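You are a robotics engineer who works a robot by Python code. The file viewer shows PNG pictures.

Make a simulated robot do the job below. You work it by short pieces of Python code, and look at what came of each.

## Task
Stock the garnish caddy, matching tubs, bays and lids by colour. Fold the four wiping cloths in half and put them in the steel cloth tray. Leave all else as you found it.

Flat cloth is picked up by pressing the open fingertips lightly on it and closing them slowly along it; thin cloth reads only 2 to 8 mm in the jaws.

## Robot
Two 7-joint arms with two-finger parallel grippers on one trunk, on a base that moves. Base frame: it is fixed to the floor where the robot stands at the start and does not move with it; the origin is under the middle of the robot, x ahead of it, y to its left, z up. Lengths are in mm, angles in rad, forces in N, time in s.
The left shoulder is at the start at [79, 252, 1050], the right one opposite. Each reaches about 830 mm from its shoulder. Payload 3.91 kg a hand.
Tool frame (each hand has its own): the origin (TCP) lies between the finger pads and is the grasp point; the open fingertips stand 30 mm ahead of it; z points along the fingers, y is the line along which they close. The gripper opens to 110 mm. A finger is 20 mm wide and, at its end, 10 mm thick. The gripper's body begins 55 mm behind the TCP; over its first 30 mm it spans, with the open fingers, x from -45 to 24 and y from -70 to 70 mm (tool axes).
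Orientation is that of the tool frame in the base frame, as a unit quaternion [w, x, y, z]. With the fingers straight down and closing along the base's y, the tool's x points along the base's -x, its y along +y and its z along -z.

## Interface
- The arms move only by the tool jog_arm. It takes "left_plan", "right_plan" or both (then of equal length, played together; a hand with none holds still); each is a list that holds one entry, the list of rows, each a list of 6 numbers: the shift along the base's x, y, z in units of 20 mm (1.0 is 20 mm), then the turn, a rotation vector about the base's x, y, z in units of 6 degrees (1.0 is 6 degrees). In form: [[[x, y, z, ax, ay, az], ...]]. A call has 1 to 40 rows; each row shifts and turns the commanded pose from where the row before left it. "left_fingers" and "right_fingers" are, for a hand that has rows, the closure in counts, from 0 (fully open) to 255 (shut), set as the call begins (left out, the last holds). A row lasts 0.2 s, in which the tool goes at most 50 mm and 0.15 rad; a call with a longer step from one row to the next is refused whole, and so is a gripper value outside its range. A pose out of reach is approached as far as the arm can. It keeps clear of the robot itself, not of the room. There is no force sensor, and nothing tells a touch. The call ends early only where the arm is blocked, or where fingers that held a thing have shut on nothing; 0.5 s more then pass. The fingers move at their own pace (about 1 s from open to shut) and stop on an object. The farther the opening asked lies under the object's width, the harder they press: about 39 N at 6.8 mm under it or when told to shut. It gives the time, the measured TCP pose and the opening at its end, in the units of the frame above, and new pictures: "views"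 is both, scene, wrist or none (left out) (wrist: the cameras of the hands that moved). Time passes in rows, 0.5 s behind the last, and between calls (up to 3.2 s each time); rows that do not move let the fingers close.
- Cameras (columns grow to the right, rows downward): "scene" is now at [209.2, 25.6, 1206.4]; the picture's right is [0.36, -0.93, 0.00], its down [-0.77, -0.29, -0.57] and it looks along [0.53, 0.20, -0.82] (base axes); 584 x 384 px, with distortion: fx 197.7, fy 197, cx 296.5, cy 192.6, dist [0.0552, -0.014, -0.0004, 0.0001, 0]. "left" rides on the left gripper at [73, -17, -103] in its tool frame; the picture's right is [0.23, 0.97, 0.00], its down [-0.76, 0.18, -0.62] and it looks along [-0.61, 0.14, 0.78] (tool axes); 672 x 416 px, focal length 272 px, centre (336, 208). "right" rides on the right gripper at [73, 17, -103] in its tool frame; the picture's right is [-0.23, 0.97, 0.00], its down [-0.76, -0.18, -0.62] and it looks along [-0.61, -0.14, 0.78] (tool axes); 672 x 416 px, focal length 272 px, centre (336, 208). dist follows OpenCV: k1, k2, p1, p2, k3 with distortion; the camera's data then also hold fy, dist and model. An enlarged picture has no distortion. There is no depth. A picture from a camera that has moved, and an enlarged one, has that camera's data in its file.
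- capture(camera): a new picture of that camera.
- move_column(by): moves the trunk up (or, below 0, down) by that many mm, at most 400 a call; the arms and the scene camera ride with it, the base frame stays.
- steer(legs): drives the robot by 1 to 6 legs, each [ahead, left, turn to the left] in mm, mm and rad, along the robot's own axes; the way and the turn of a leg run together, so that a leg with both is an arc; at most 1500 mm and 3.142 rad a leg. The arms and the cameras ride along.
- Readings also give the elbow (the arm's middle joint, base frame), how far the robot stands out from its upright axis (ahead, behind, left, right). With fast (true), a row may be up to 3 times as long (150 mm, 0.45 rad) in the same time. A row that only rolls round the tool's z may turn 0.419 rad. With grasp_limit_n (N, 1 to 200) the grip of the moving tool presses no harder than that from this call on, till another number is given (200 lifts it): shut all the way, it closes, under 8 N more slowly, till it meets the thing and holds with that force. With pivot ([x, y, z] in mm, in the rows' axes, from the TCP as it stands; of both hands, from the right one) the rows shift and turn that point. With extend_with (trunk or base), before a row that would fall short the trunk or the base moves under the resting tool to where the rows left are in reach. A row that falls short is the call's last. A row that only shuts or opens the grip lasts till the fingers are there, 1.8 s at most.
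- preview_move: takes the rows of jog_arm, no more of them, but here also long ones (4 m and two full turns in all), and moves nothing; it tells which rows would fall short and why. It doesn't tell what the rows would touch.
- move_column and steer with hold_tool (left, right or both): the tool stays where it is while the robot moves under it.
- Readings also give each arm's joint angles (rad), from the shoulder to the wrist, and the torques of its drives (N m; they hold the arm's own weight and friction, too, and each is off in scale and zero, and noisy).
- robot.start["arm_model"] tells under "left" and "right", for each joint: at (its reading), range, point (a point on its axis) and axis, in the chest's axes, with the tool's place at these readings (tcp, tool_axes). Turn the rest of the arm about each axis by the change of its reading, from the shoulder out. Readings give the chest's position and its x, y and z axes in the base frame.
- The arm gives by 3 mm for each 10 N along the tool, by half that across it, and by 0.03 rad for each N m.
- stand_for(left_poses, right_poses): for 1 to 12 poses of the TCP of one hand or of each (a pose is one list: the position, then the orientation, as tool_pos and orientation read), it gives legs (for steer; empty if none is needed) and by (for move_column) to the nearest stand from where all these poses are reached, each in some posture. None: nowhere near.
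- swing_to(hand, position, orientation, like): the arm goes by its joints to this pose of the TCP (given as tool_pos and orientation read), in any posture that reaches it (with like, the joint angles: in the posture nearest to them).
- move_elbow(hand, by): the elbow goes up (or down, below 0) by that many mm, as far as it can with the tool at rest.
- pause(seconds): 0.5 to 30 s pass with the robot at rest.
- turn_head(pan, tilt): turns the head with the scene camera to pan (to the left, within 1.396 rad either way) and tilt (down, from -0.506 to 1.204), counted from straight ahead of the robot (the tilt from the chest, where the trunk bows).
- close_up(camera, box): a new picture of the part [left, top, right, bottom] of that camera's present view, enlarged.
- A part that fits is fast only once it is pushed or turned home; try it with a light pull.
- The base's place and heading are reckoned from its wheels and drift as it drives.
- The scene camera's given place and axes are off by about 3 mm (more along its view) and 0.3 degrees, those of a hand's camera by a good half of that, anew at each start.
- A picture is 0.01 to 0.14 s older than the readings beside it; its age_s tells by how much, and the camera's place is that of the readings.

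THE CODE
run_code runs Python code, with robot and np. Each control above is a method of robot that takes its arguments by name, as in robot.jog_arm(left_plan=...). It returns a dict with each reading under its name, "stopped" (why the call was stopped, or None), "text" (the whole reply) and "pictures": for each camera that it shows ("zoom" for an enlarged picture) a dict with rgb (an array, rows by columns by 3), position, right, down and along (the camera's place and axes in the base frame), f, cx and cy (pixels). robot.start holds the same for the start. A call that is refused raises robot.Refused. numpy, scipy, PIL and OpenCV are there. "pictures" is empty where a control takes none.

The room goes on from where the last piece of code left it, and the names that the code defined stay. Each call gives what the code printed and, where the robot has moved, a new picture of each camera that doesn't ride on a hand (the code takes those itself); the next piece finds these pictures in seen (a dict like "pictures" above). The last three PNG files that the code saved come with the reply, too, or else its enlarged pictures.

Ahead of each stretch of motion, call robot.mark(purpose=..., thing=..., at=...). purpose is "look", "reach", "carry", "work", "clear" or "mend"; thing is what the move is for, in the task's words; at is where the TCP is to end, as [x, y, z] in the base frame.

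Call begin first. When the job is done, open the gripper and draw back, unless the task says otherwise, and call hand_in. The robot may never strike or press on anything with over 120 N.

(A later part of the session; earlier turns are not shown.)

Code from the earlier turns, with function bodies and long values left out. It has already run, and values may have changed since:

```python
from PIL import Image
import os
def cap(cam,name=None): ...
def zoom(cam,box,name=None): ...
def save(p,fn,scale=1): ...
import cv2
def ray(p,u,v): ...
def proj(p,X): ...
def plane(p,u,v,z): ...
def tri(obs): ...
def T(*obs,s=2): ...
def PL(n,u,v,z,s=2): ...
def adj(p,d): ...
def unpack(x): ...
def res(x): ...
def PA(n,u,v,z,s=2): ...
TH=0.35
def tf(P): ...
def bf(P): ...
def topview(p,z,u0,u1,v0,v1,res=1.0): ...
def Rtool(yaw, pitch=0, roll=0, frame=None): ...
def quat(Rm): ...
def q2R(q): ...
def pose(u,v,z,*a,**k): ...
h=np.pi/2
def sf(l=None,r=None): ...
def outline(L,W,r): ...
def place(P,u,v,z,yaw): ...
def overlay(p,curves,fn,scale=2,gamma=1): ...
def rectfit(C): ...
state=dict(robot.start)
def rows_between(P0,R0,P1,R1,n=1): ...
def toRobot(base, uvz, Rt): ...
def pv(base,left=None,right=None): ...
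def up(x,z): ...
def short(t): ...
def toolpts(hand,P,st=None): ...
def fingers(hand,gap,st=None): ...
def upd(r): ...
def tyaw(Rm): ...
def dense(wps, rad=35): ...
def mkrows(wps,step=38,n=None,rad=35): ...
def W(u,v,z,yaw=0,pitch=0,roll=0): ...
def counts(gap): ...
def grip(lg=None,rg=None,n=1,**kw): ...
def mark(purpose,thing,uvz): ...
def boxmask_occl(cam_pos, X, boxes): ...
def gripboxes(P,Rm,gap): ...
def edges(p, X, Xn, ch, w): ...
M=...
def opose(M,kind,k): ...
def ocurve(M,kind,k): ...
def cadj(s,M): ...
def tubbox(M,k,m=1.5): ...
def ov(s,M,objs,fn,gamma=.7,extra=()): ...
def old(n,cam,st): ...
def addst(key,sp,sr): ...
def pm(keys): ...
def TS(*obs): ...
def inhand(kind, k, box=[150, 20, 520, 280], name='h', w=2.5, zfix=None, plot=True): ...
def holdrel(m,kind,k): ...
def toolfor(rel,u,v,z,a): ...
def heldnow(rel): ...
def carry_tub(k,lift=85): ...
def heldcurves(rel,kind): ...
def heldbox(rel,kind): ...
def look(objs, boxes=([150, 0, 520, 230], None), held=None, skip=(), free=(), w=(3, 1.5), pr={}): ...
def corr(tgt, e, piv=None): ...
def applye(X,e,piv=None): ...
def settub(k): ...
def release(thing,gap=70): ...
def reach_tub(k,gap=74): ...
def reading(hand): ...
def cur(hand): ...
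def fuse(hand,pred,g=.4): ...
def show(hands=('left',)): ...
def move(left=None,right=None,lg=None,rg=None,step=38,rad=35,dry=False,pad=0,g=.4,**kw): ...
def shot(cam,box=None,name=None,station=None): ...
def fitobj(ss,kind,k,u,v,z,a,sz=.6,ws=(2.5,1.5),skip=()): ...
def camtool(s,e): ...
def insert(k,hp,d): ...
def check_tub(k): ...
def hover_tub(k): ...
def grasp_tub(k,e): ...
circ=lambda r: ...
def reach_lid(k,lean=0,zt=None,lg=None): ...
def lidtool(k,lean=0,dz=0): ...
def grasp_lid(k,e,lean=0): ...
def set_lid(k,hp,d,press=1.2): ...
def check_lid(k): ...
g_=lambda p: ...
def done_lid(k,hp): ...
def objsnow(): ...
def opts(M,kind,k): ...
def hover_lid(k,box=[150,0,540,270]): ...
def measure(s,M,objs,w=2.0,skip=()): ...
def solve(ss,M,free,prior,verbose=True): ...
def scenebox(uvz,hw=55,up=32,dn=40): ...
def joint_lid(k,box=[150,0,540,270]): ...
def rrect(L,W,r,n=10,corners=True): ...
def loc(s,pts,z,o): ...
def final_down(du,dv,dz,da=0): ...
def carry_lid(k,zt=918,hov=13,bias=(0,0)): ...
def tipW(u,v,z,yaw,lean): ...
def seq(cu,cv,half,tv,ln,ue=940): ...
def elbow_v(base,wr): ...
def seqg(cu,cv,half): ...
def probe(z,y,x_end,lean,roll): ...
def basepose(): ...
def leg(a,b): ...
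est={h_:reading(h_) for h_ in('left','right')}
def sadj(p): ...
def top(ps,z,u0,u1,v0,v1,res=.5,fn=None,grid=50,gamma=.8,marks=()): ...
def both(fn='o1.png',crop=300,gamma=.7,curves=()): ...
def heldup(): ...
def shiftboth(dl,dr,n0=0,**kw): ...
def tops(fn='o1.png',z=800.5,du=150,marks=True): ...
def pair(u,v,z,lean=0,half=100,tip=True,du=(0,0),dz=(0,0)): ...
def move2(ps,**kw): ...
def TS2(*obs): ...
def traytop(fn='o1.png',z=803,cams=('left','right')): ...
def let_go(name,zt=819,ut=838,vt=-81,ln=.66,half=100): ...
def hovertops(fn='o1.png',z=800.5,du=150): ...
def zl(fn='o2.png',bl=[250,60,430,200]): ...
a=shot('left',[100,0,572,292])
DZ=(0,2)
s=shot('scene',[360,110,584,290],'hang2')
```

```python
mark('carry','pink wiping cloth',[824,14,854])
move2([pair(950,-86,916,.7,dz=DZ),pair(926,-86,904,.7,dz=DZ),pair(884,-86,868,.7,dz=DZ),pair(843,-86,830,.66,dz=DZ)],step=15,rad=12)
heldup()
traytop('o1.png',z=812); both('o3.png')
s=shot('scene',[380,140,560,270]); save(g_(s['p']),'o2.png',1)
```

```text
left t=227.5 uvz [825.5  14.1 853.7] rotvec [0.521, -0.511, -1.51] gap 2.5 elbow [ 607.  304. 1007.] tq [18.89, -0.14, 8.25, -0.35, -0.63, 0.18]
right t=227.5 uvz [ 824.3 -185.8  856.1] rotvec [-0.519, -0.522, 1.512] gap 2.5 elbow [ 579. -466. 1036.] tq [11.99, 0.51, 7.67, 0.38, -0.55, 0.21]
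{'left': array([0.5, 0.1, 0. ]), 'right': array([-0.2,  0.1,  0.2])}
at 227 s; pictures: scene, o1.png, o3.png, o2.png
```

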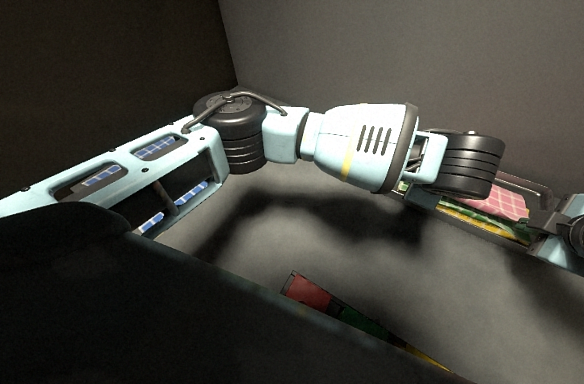

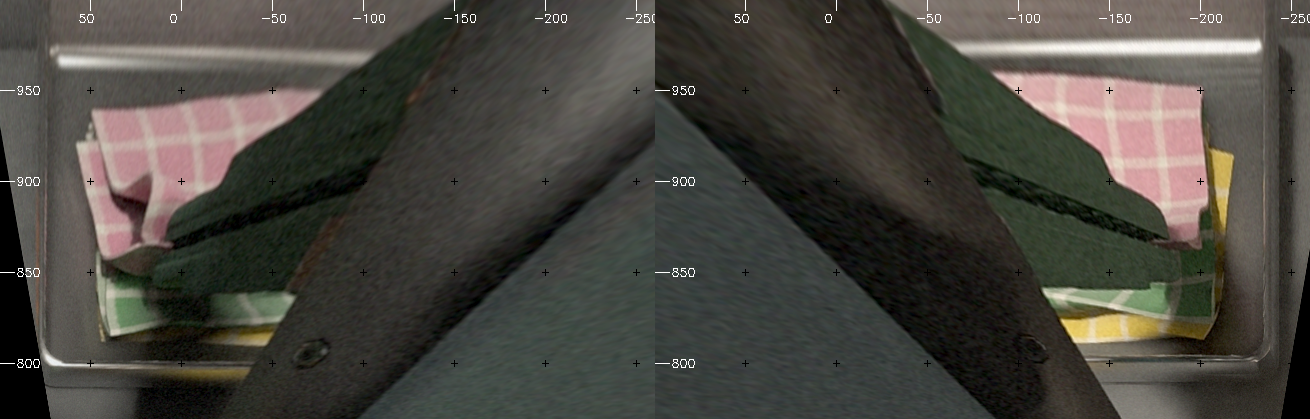

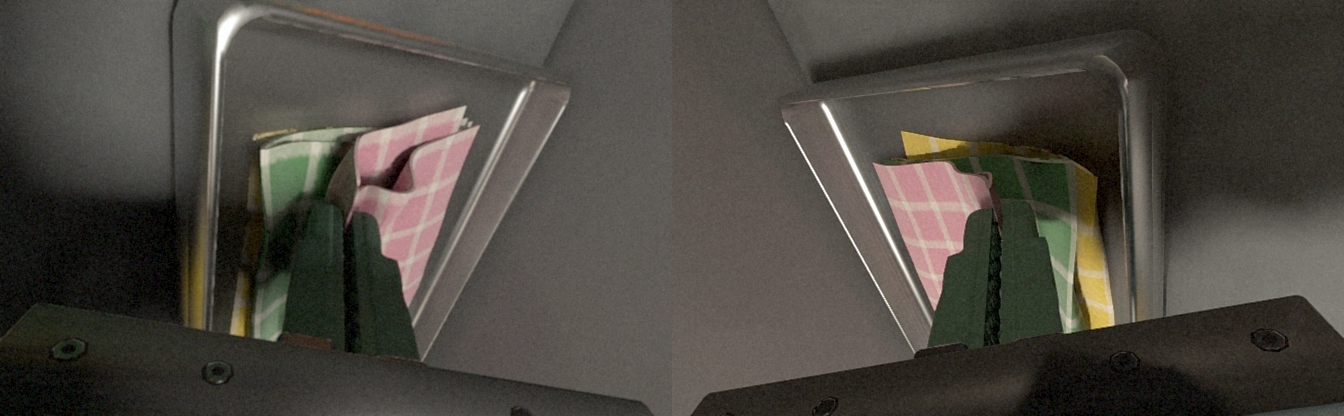

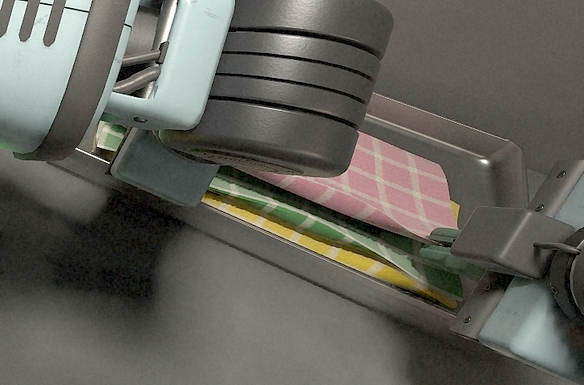

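```python
a=shot('left',[370,80,530,260]); b=shot('right',[170,110,330,290])
ia=g_(a['p']); ib=g_(b['p']); print(ia.shape,ib.shape)
save(np.concatenate([ia,ib],1),'o1.png',1.6)
```

```text
(416, 672, 3) (416, 672, 3)
at 227 s; pictures: none, as the robot has not moved
```

```python
print(os.getcwd())
Image.fromarray(np.concatenate([ia,ib],1)).save('z1.png')
```

```text
/workdir/runs/start0
at 227 s; pictures: z1.png
```

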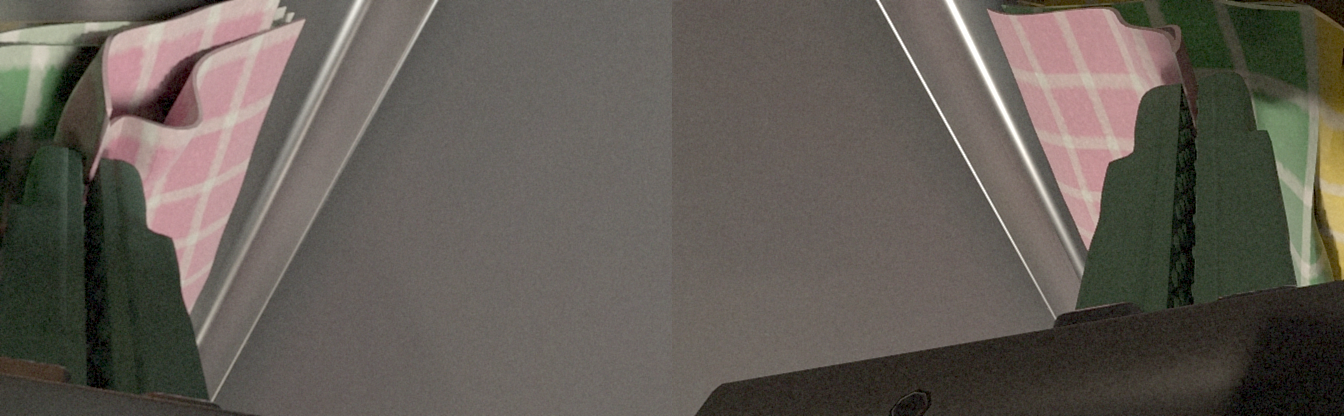

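```python
let_go('pink wiping cloth',zt=830,ut=843,vt=-86)
traytop('z1.png',z=812); both('z2.png')
```

```text
left t=228.0 uvz [825.5  14.1 853.6] rotvec [0.519, -0.511, -1.507] gap 22.3 elbow [ 607.  304. 1007.] tq [18.99, 0.3, 8.13, -0.12, -0.73, 0.33]
right t=228.0 uvz [ 824.7 -186.   855.4] rotvec [-0.519, -0.522, 1.512] gap 22.3 elbow [ 579. -466. 1036.] tq [12.72, 0.26, 7.9, 0.76, -0.51, 0.15]
left t=229.7 uvz [787.8  24.6 940.4] rotvec [0.426, -0.426, -1.527] gap 22.3 elbow [ 609.  317. 1048.] tq [18.81, 0.45, 8.33, -0.62, -0.61, 0.33]
right t=229.7 uvz [ 787.3 -175.   942.6] rotvec [-0.418, -0.42, 1.526] gap 22.3 elbow [ 584. -462. 1066.] tq [11.82, -1.71, 7.24, -0.69, -0.62, 0.25]
at 230 s; pictures: scene, z1.png, z2.png
```

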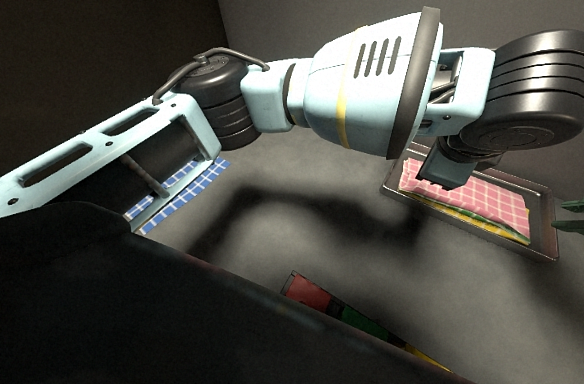

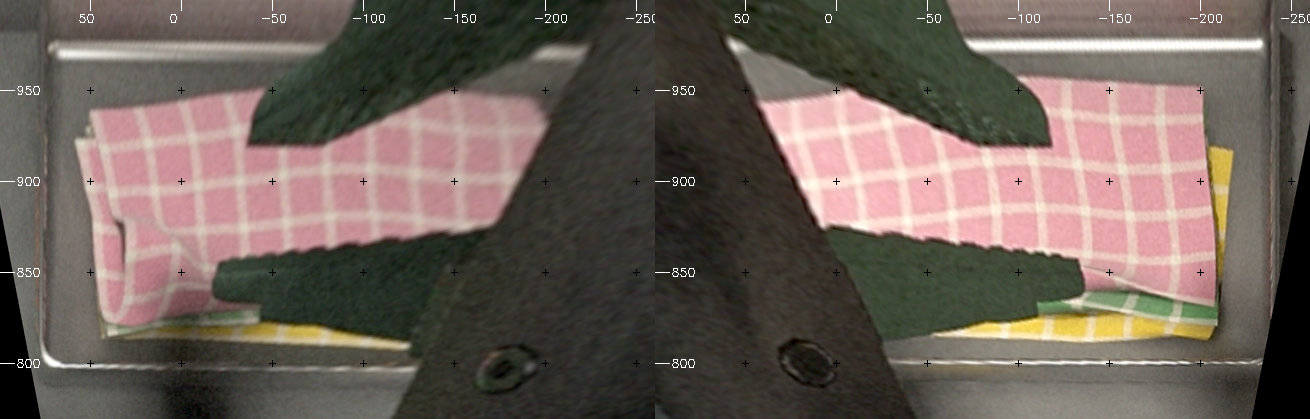

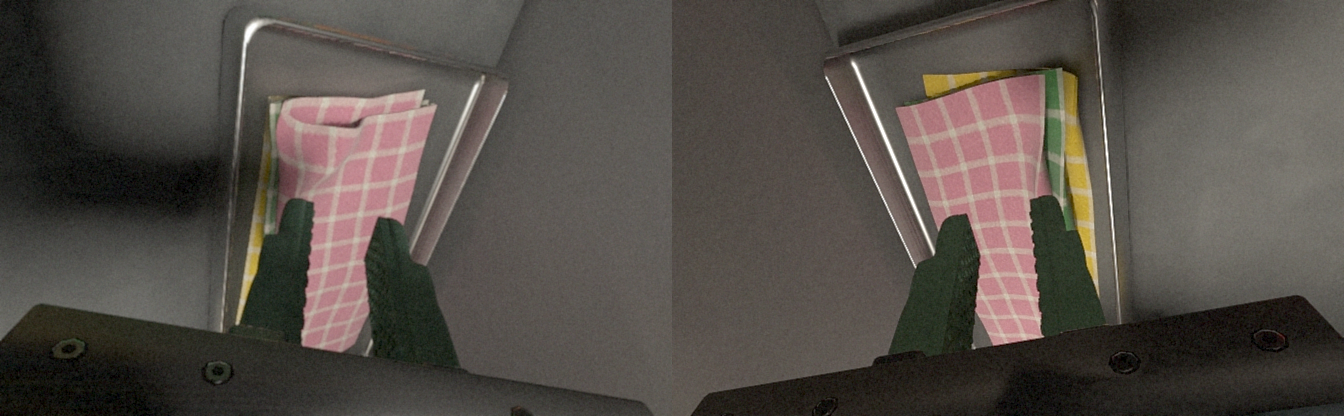

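```python
a=shot('left',[250,65,460,195]); b=shot('scene',[390,145,545,250])
ia=g_(a['p']); ib=g_(b['p']); 
Image.fromarray(ia).save('z1.png'); Image.fromarray(ib).save('z2.png')
```

```text
at 230 s; pictures: z1.png, z2.png
```

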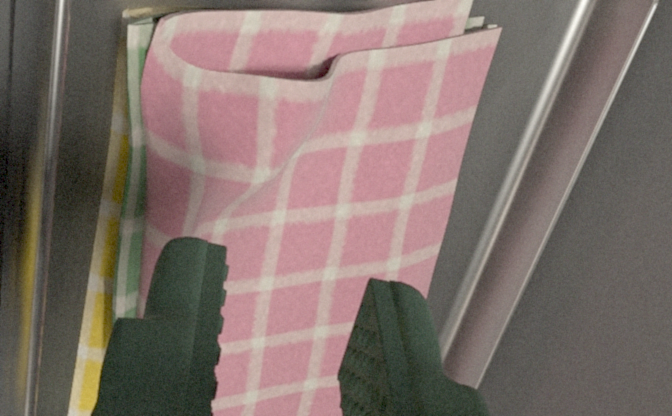

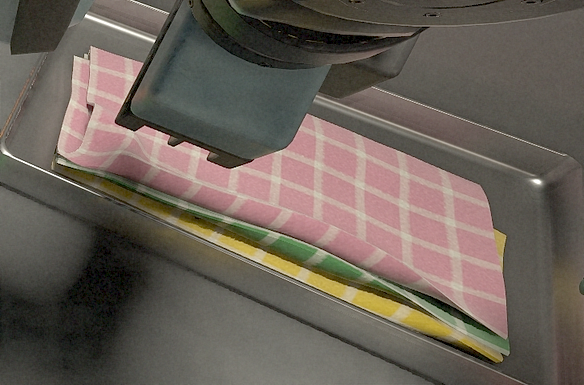

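```python
move(left=[W(690,260,945,-h,.25),W(560,460,905,-h,0.02),W(548,480,872,-h,0)],dry=True)
move(left=[W(690,260,945,-h,.25),W(560,460,905,-h,0.02),W(548,480,872,-h,0),W(548,480,827.2,-h,0),W(610,200,827.2,-h,0)],dry=True)
s=shot('scene'); 
print(last.keys() if 'last' in globals() else None)
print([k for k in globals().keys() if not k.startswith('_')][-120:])
```

```text
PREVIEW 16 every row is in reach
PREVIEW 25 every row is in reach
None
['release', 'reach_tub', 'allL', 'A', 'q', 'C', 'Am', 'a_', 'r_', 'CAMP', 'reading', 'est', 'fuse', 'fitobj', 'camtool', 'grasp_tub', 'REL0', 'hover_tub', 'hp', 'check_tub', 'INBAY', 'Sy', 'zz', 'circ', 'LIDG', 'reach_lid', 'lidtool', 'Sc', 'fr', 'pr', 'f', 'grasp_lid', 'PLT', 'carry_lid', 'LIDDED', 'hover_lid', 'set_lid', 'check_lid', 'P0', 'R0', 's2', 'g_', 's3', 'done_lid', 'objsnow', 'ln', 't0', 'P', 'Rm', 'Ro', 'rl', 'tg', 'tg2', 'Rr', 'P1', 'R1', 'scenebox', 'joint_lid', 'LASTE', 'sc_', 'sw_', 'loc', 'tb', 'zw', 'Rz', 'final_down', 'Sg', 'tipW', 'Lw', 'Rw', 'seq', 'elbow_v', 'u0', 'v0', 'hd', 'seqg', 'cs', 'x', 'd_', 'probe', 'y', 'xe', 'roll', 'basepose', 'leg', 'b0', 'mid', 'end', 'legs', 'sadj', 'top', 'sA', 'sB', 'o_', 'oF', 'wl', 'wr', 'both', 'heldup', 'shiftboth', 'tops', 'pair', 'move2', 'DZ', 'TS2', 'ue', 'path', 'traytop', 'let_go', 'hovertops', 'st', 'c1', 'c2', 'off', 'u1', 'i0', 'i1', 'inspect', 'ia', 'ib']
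at 230 s; pictures: scene
```

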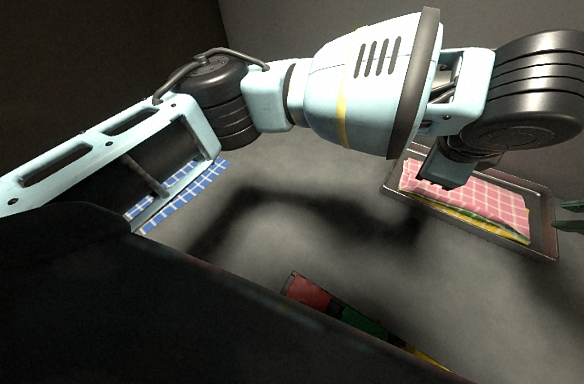

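```python
print(basepose())
```

```text
[248.3   31.04   0.19]
at 230 s; pictures: none, as the robot has not moved
```

```python
mark('reach','blue wiping cloth',[578,480,827])
move(left=[W(700,240,945,-h,.25),W(600,440,900,-h,0.03)],lg=80,step=38)
s=shot('left'); top([cadj(s,M)],800.5,400,720,380,730,.5,fn='z1.png',gamma=.6)
Image.fromarray(g_(s['p'])).save('z2.png')
```

```text
left t=232.9 uvz [599.7 439.8 900. ] rotvec [0.023, -0.024, -1.568] gap 80.3 elbow [ 347.  618. 1037.] tq [11.85, 2.34, 7.63, -1.17, -0.17, 0.1]
at 233 s; pictures: scene, z1.png, z2.png
```

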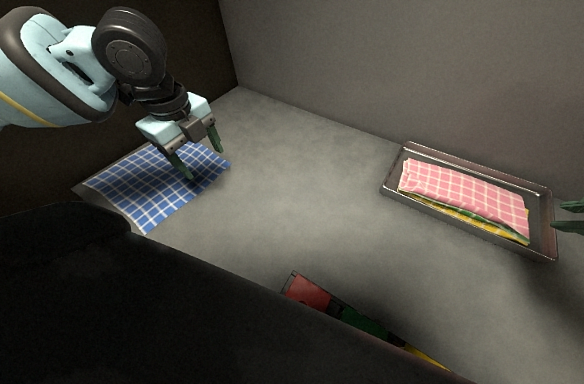

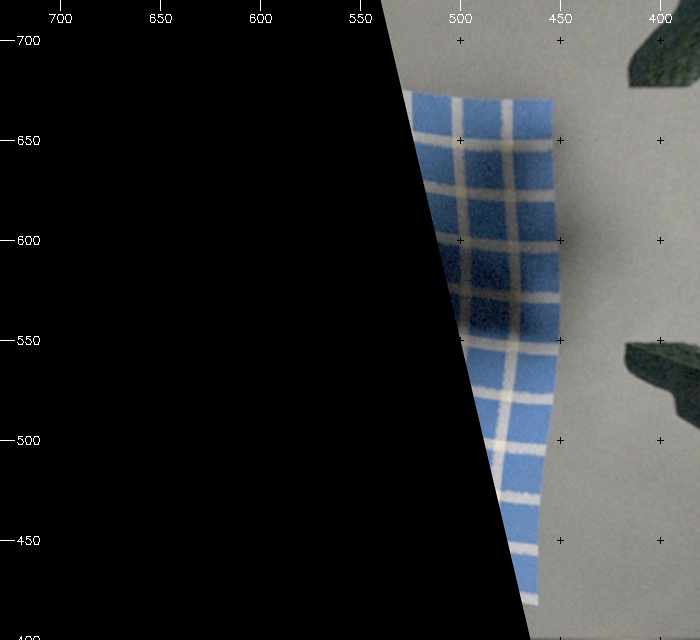

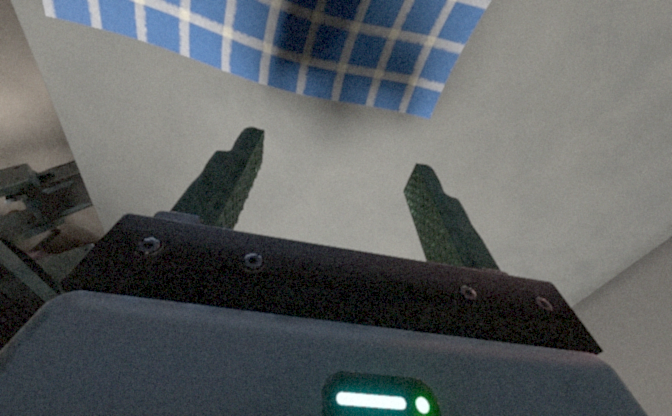

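```python
b=basepose()
for wr in[(600,440),(590,470),(600,470),(578,480),(548,480),(600,440)]: print(wr,elbow_v(b,wr))
print({k:v for k,v in state.items() if 'out' in k or 'stand' in k or 'extent' in k})
print(state['text'][:1500])
s=shot('scene',[60,60,300,250]); Image.fromarray(g_(s['p'])).save('z2.png')
top([cadj(s,M)],800.5,380,1000,380,760,.8,fn='z1.png',gamma=.5)
```

```text
(600, 440) 692
(590, 470) 695
(600, 470) 694
(578, 480) 696
(548, 480) 695
(600, 440) 692
{'stands out': [530.0, 310.0, 630.0, 610.0], "left joints allow a turn about the tool's z of": [2.094, -3.84], "right joints allow a turn about the tool's z of": [3.316, -2.793]}
clock: 232.9
left_tool_pos: [412.5, 618.8, 900.0]
left_orientation: [0.009, 0.572, 0.82, 0.012]
left_finger_gap: 80.3
left_joint angles: [1.984, 1.246, -1.25, 2.166, 1.602, -1.714, -0.85]
left_joint torques: [11.85, 2.34, 7.63, -1.17, -0.17, 0.1, -0.07]
left_elbow: [113.8, 698.9, 1037.0]
right_tool_pos: [799.7, 105.6, 942.2]
right_orientation: [-0.217, 0.789, -0.554, 0.151]
right_finger_gap: 22.3
right_joint angles: [2.264, 1.169, -1.504, 2.278, 1.201, -1.529, -0.272]
right_joint torques: [11.87, -2.07, 7.31, -0.92, -0.48, 0.17, -0.03]
right_elbow: [706.0, -234.1, 1069.9]
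left joints allow a turn about the tool's z of: [2.094, -3.84]
trunk travel left (down, up): [-311.0, 203.0]
robot x, y, heading: [222.6, 114.3, 0.544]
stands out: [530.0, 310.0, 630.0, 610.0]
chest position: [275.3, 144.0, 1060.6]
chest axes: [[0.7174, 0.4345, -0.5446], [-0.5181, 0.8553, 0.0], [0.4658, 0.2822, 0.8387]]
head pan, tilt: [0.365, 0.963]
at 233 s; pictures: z2.png, z1.png
```

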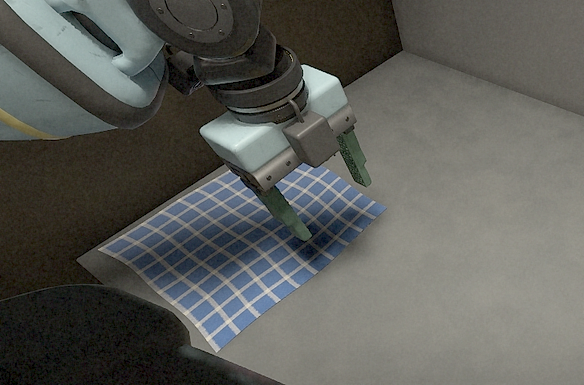

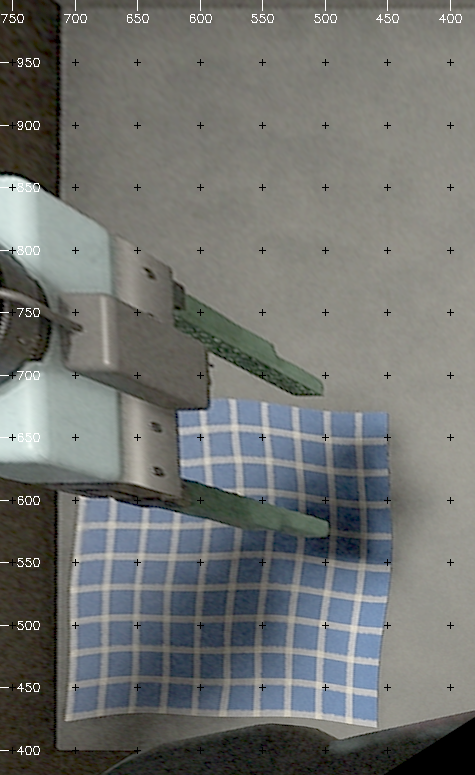

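```python
move(left=[W(578,478,860,-h,0),W(578,478,836,-h,0)],step=22,rad=12)
move(left=[W(578,478,827.2,-h,0)],step=5,g=0)
heldup()
s=shot('left'); Image.fromarray(g_(s['p'])).save('z2.png')
```

```text
left t=234.5 uvz [577.7 477.  835.6] rotvec [0.005, 0.001, -1.568] gap 80.3 elbow [ 306.  623. 1028.] tq [11.07, 5.33, 8.04, -0.3, 0.02, 0.15]
left t=235.5 uvz [578.  477.3 829. ] rotvec [-0.004, 0.005, -1.568] gap 80.3 elbow [ 306.  623. 1026.] tq [8.56, 4.68, 6.54, -0.95, -0.09, 0.36]
{'left': array([ 0. , -0.7,  1.8]), 'right': array([-0.2,  0.4, -0.2])}
at 236 s; pictures: scene, z2.png
```

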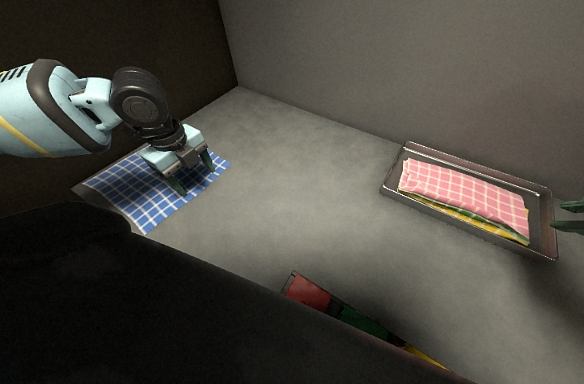

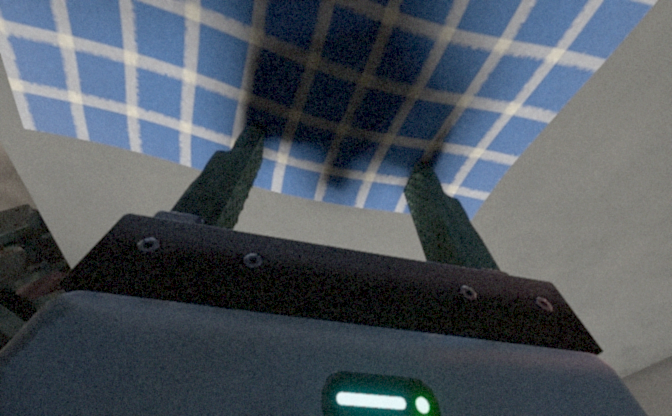

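```python
mark('work','blue wiping cloth',[656,200,827])
move(left=[W(656,200,826.8,-h,0)],step=18,g=0)
heldup()
s=shot('left'); Image.fromarray(g_(s['p'])).save('z2.png')
s=shot('scene',[110,90,370,290]); top([cadj(s,M)],800.5,440,820,120,500,.6,fn='z1.png',gamma=.6)
```

```text
left t=239.5 uvz [655.9 200.9 828.7] rotvec [0.001, 0.004, -1.567] gap 79.9 elbow [540. 484. 982.] tq [14.5, -0.38, 6.34, 0.15, -0.21, 1.08]
{'left': array([-0.1,  0.9,  1.9]), 'right': array([-0.4,  0. ,  0.1])}
at 240 s; pictures: scene, z2.png, z1.png
```

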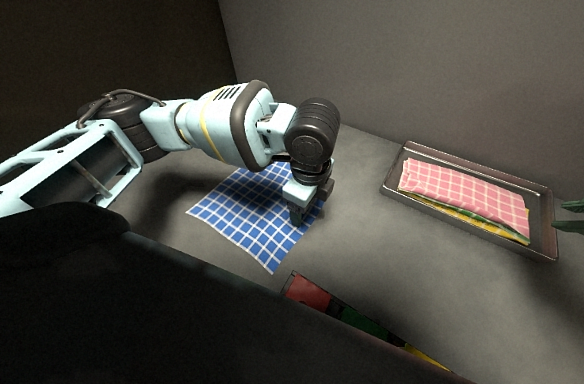

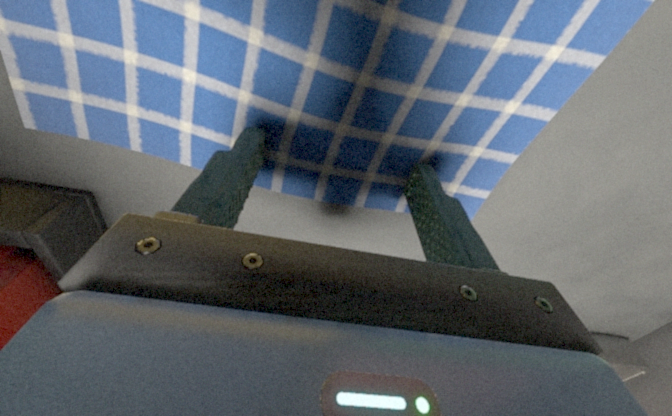

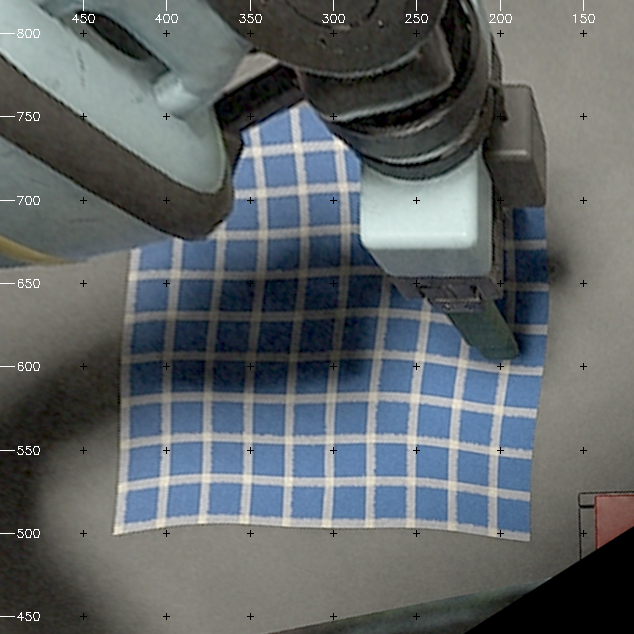

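```python
mark('reach','blue wiping cloth',[629,397,828])
move(left=[W(656,200,862,-h,0),W(640,310,884,-h,0),W(629,397,878,-h,0)],right=[W(700,40,930,h,.2),W(623,197,881,h,0)],lg=60,rg=60,step=34,rad=20)
tops('z1.png')
```

```text
left t=242.7 uvz [628.2 397.2 878.9] rotvec [-0.002, 0.0, -1.573] gap 59.4 elbow [ 400.  600. 1022.] tq [14.27, 2.54, 7.71, -0.79, -0.02, 0.12]
right t=242.7 uvz [622.7 197.1 881.4] rotvec [-0.003, -0.004, 1.569] gap 59.4 elbow [ 692. -104. 1051.] tq [15.96, -0.02, 8.09, 0.13, -0.07, 0.22]
at 243 s; pictures: scene, z1.png
```

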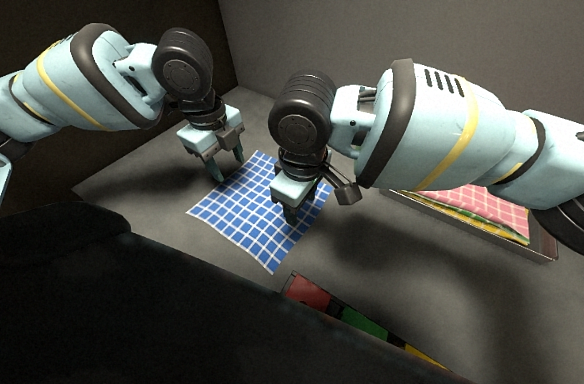

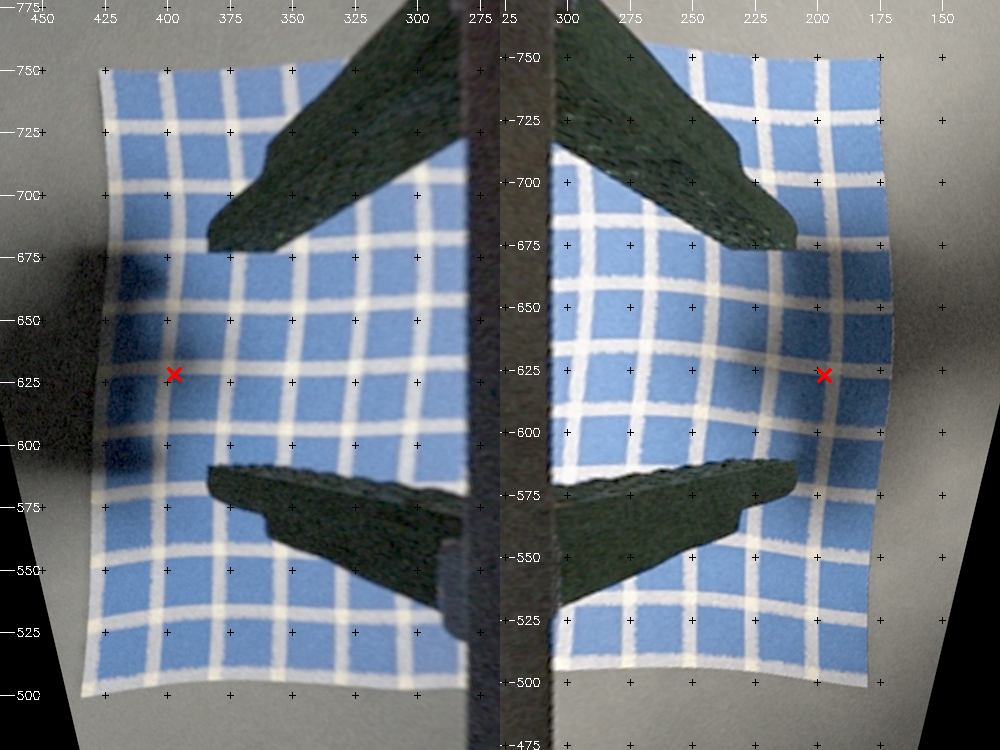

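```python
move(left=[W(627.5,398,837,-h,0)],right=[W(624.5,198,840,h,0)],step=15)
move(left=[W(627.5,398,826.6,-h,0)],right=[W(624.5,198,831.4,h,0)],step=5,g=0)
heldup()
both('z1.png')
```

```text
left t=244.2 uvz [627.8 397.7 837.8] rotvec [-0.002, 0.0, -1.573] gap 59.4 elbow [ 396.  600. 1006.] tq [13.24, 3.94, 7.71, -0.21, -0.13, 0.21]
right t=244.2 uvz [624.2 198.2 839.7] rotvec [-0.001, -0.004, 1.569] gap 59.4 elbow [ 691. -103. 1031.] tq [15.92, -1.16, 7.77, 0.11, -0.08, 0.19]
left t=245.3 uvz [627.6 397.9 828.7] rotvec [-0.0, -0.0, -1.573] gap 59.4 elbow [ 395.  600. 1002.] tq [11.65, 3.15, 5.96, -0.38, -0.06, 0.19]
right t=245.3 uvz [624.6 198.2 833.2] rotvec [-0.002, 0.0, 1.571] gap 59.4 elbow [ 690. -103. 1027.] tq [14.93, -1.41, 6.27, 0.71, -0.11, 0.27]
{'left': array([ 0.1, -0.1,  2.1]), 'right': array([0.1, 0.2, 1.8])}
at 245 s; pictures: scene, z1.png
```

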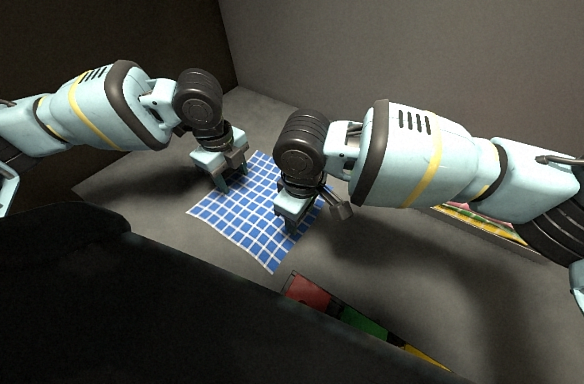

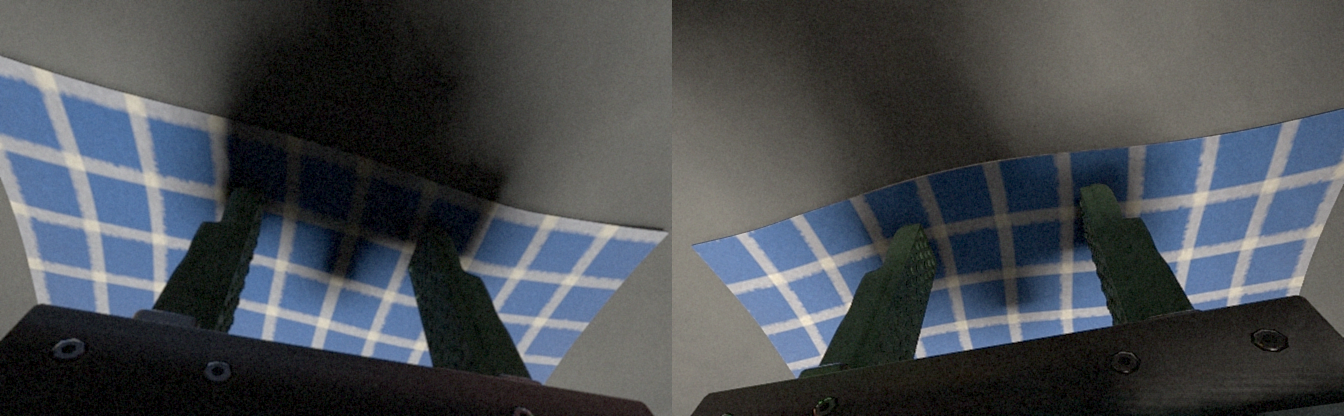

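```python
mark('work','blue wiping cloth',[627.5,398,828])
r=shiftboth([0,0,0],[0,0,0],n0=0,left_fingers=255,right_fingers=255,grasp_limit_n=7)
print(r.get('stopped'))
both('z1.png')
```

```text
left t=249.9 uvz [626.4 397.9 829. ] rotvec [0.002, -0.0, -1.565] gap 2.5 elbow [ 394.  600. 1002.] tq [12.26, 3.21, 6.74, -0.93, -0.52, 0.8]
right t=249.9 uvz [624.5 198.7 833.2] rotvec [-0.0, -0.002, 1.576] gap 2.5 elbow [ 691. -103. 1026.] tq [14.9, -0.14, 6.47, 0.43, 0.05, -0.16]
{'left': array([-1.1, -0.1,  2.4]), 'right': array([-0. ,  0.7,  1.8])}
None
at 250 s; pictures: scene, z1.png
```

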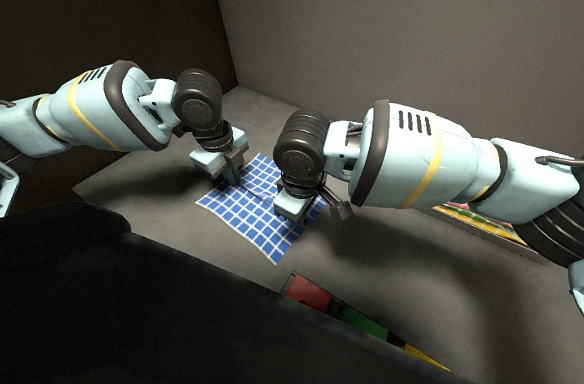

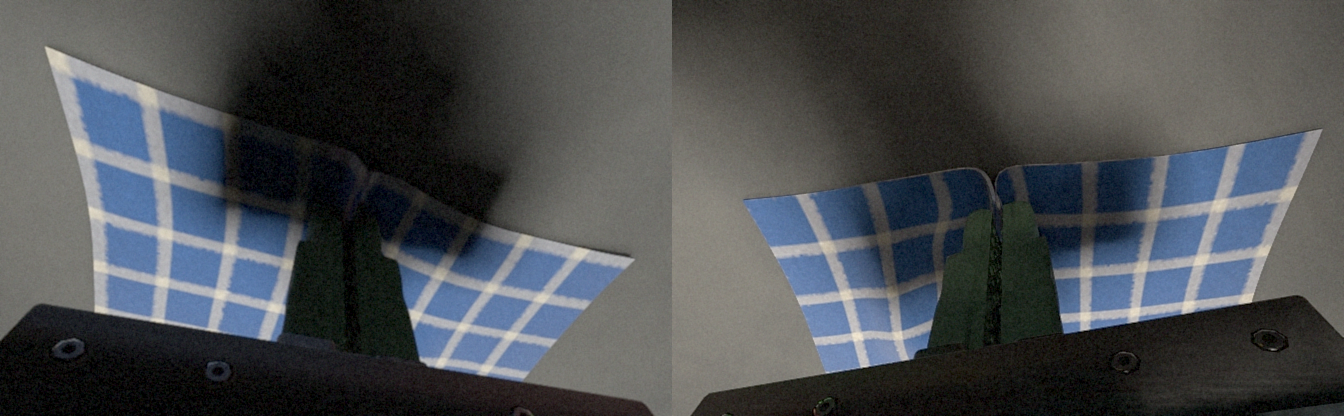

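```python
mark('carry','blue wiping cloth',[824,14,857])
DZ=(0,3)
move2([pair(628,298,870,dz=(0,4)),pair(665,280,942,.05,dz=DZ)],step=22,left_fingers=255,right_fingers=255,grasp_limit_n=25)
both('z1.png')
```

```text
left t=252.3 uvz [663.6 380.  972.1] rotvec [0.038, -0.041, -1.571] gap 2.2 elbow [ 440.  581. 1066.] tq [14.91, 0.99, 7.84, -2.02, -0.21, 0.18]
right t=252.3 uvz [663.6 179.9 975. ] rotvec [-0.036, -0.039, 1.568] gap 2.5 elbow [ 692. -121. 1105.] tq [16.73, 0.41, 7.54, -1.13, -0.13, -0.03]
at 253 s; pictures: scene, z1.png
```

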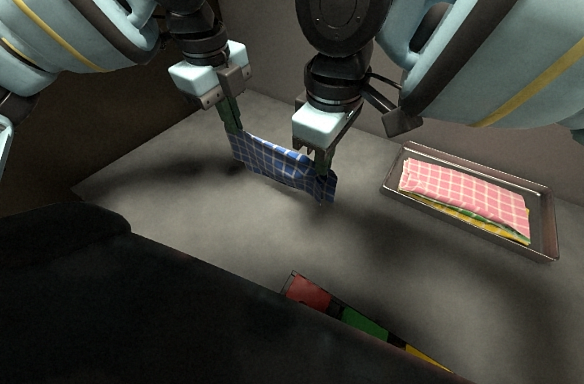

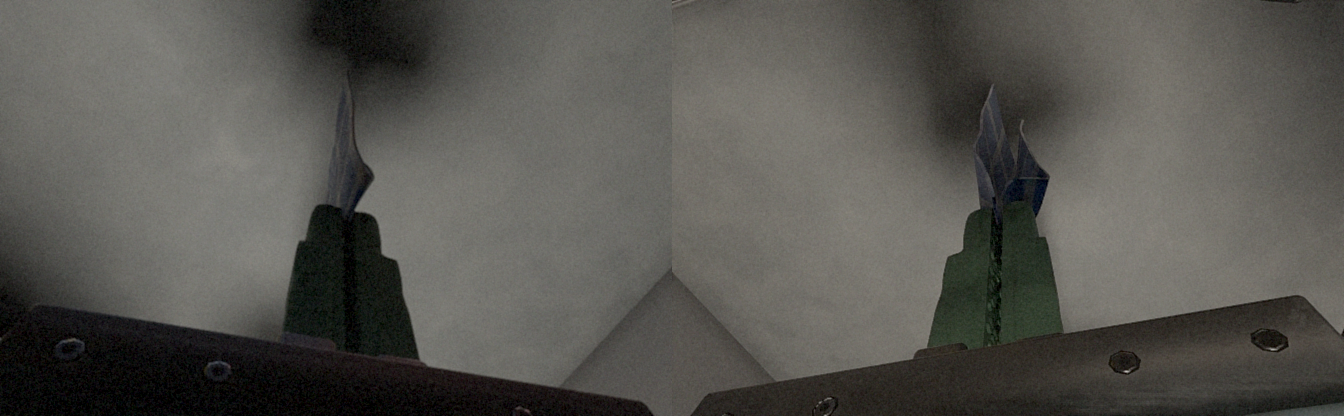

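```python
a=shot('scene',[215,115,360,215]); b=shot('right',[230,60,430,250]); c=shot('left',[250,50,450,240])
Image.fromarray(np.clip((a['p']['rgb']/255.)**.55*255,0,255).astype(np.uint8)).save('z1.png')
Image.fromarray(np.clip((np.concatenate([c['p']['rgb'],b['p']['rgb']],1)/255.)**.55*255,0,255).astype(np.uint8)).save('z2.png')
```

```text
at 253 s; pictures: z1.png, z2.png
```

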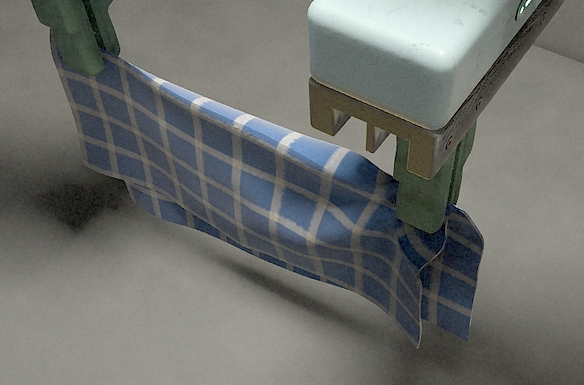

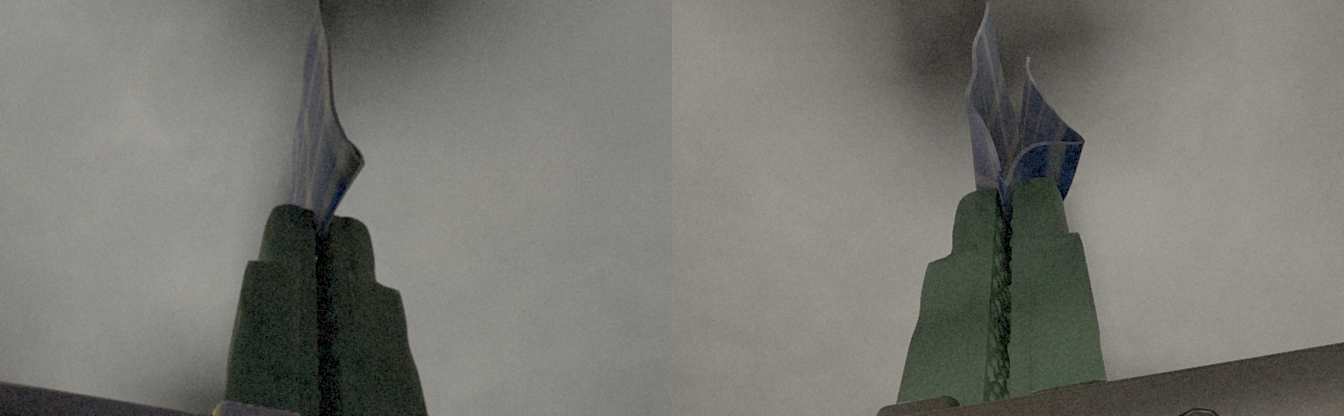

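```python
print('near R',TS2((a,419,348,1),(b,357,57,1)))
print('far R',TS2((a,469,342,1),(b,317,2,1)))
print('near L',TS2((a,83,166,1),(c,318,1,1)))
print('far L',TS2((a,133,208,1),(c,318,1,1)))
print('bulge',TS2((a,419,268,1),(b,411,141,1)))
```

```text
near R (array([665. , 170.9, 829.7]), [0.4, 0.4])
far R (array([672.8, 146.1, 847.1]), [0.5, 0.5])
near L (array([662. , 419.3, 844.2]), [0.5, 0.5])
far L (array([673.5, 408.6, 793.6]), [6.7, 6.7])
bulge (array([647.3, 171.4, 923.7]), [1.2, 1.2])
at 253 s; pictures: none, as the robot has not moved
```

```python
a1=shot('scene',[215,115,291,175]); a2=shot('scene',[280,150,356,210])
G=lambda s,g=.5: np.clip((s['p']['rgb']/255.)**g*255,0,255).astype(np.uint8)
Image.fromarray(np.concatenate([G(a1),G(a2)],1)).resize((1600,526),Image.LANCZOS).save('z1.png')
def onplane(s,x,y,u0):
    p=cadj(s,M); d=p['along']+p['right']*(x-p['cx'])/p['f']+p['down']*(y-p['cy'])/p['f']
    o=tf(p['position']); d=tf(d); t=(u0-o[0])/d[0]; return (o+t*d).round(1)
for u0 in(662,668,674): print(u0,onplane(a,133,208,u0),onplane(a,83,166,u0))
# front view on plane u=664
def front(s,u0,v0,v1,z0,z1,res=.3):
    p=cadj(s,M); vs=np.arange(v1,v0,-res); zs=np.arange(z1,z0,-res); V,Z=np.meshgrid(vs,zs)
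    X=np.stack([np.cos(TH)*u0-np.sin(TH)*V,np.sin(TH)*u0+np.cos(TH)*V,Z],-1)-p['position']
    d=X@p['along']; x=p['cx']+p['f']*(X@p['right'])/d; y=p['cy']+p['f']*(X@p['down'])/d
    im=cv2.remap(G(s),x.astype(np.float32),y.astype(np.float32),cv2.INTER_CUBIC)
    for z in range(int(np.ceil(z0/25))*25,int(z1),25):
        cv2.putText(im,str(z),(2,int((z1-z)/res)+4),0,.4,(255,255,255),1)
        for v in range(int(np.ceil(v0/25))*25,int(v1),25): cv2.drawMarker(im,(int((v1-v)/res),int((z1-z)/res)),(255,0,0),0,5,1)
    for v in range(int(np.ceil(v0/25))*25,int(v1),25): cv2.putText(im,str(v),(int((v1-v)/res)-12,12),0,.4,(255,255,255),1)
    return im
Image.fromarray(front(a,664,120,450,800,990)).save('z2.png')
```

```text
662 [662.  382.6 825. ] [662.  420.1 843.5]
668 [668.  390.5 814.5] [668.  429.1 833.5]
674 [674.  398.5 804. ] [674.  438.2 823.5]
at 253 s; pictures: z1.png, z2.png
```

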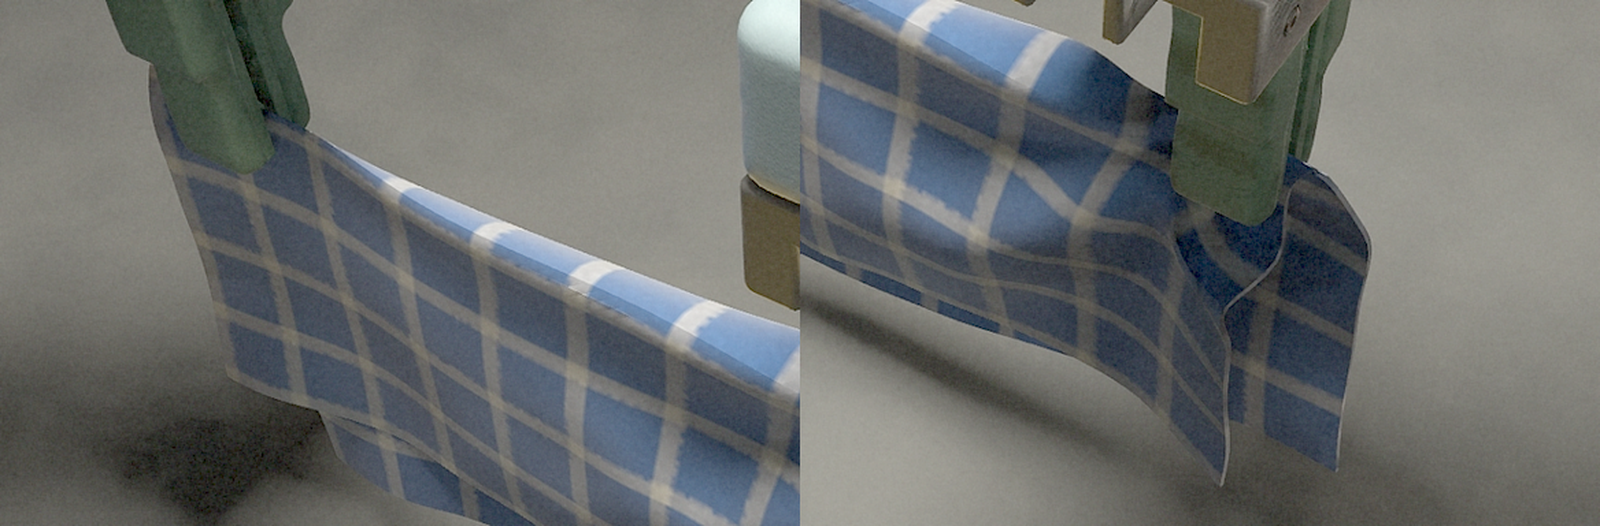

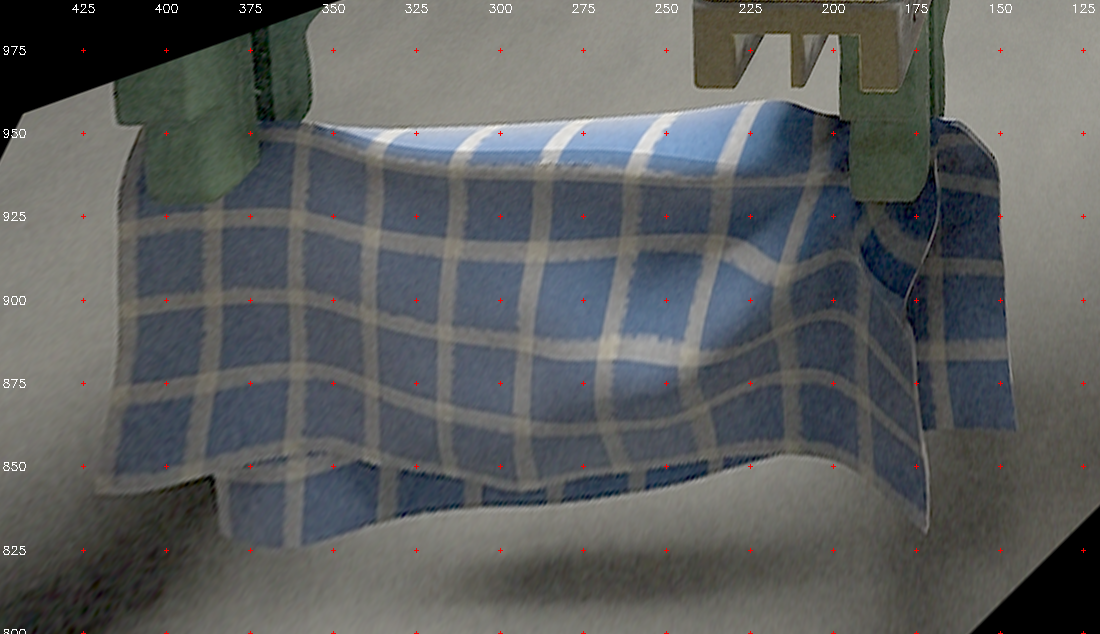

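```python
mark('mend','blue wiping cloth',[615,400,838])
path=[pair(722,290,920,.15,dz=(0,4)),pair(706,295,886,.25,dz=(0,4)),pair(666,298,848,.4,dz=(0,4)),pair(628,300,812,.5,dz=(0,4))]
move2(path,dry=True,step=15,rad=12)
move2(path,step=15,rad=12)
both('z1.png')
```

```text
PREVIEW 16 every row is in reach
left t=257.0 uvz [614.  399.1 838.6] rotvec [0.389, -0.385, -1.534] gap 2.2 elbow [ 311.  622. 1018.] tq [9.6, 4.32, 6.88, -0.3, -0.39, 0.34]
right t=257.0 uvz [613.8 200.3 842.4] rotvec [-0.387, -0.385, 1.542] gap 2.5 elbow [ 676.  -62. 1067.] tq [14.59, 0.74, 7.91, -0.36, -0.25, -0.15]
at 257 s; pictures: scene, z1.png
```

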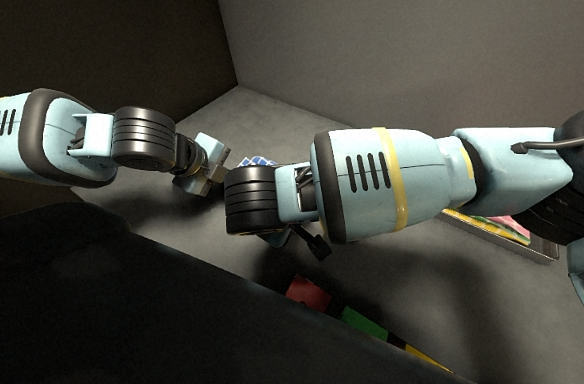

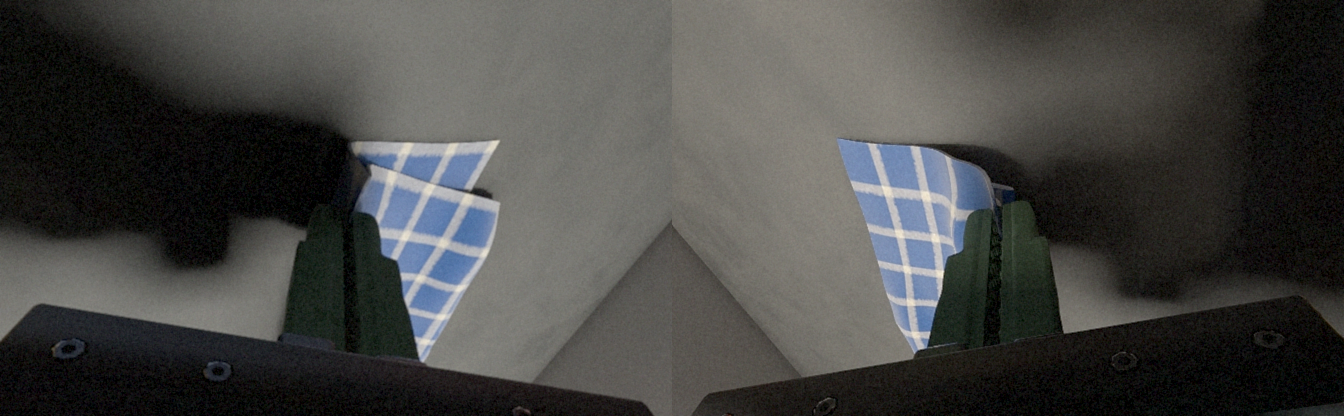

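```python
grip(lg=16,rg=16)
both('z1.png',gamma=.55)
ims=[]
for c,v0 in(('left',300),('right',120)):
    s=shot(c); ims.append(top([cadj(s,M)],801,570,800,v0,v0+180,.4,grid=25,gamma=.55))
Image.fromarray(np.concatenate(ims,1)).save('z2.png')
```

```text
left t=257.5 uvz [613.7 399.3 838.5] rotvec [0.385, -0.393, -1.532] gap 16.2 elbow [ 309.  623. 1018.] tq [9.41, 4.81, 6.99, 0.01, -0.46, 0.48]
right t=257.5 uvz [613.6 200.3 842.3] rotvec [-0.396, -0.386, 1.543] gap 15.5 elbow [ 675.  -61. 1067.] tq [14.87, -0.37, 7.62, -0.58, -0.39, -0.2]
at 258 s; pictures: scene, z1.png, z2.png
```

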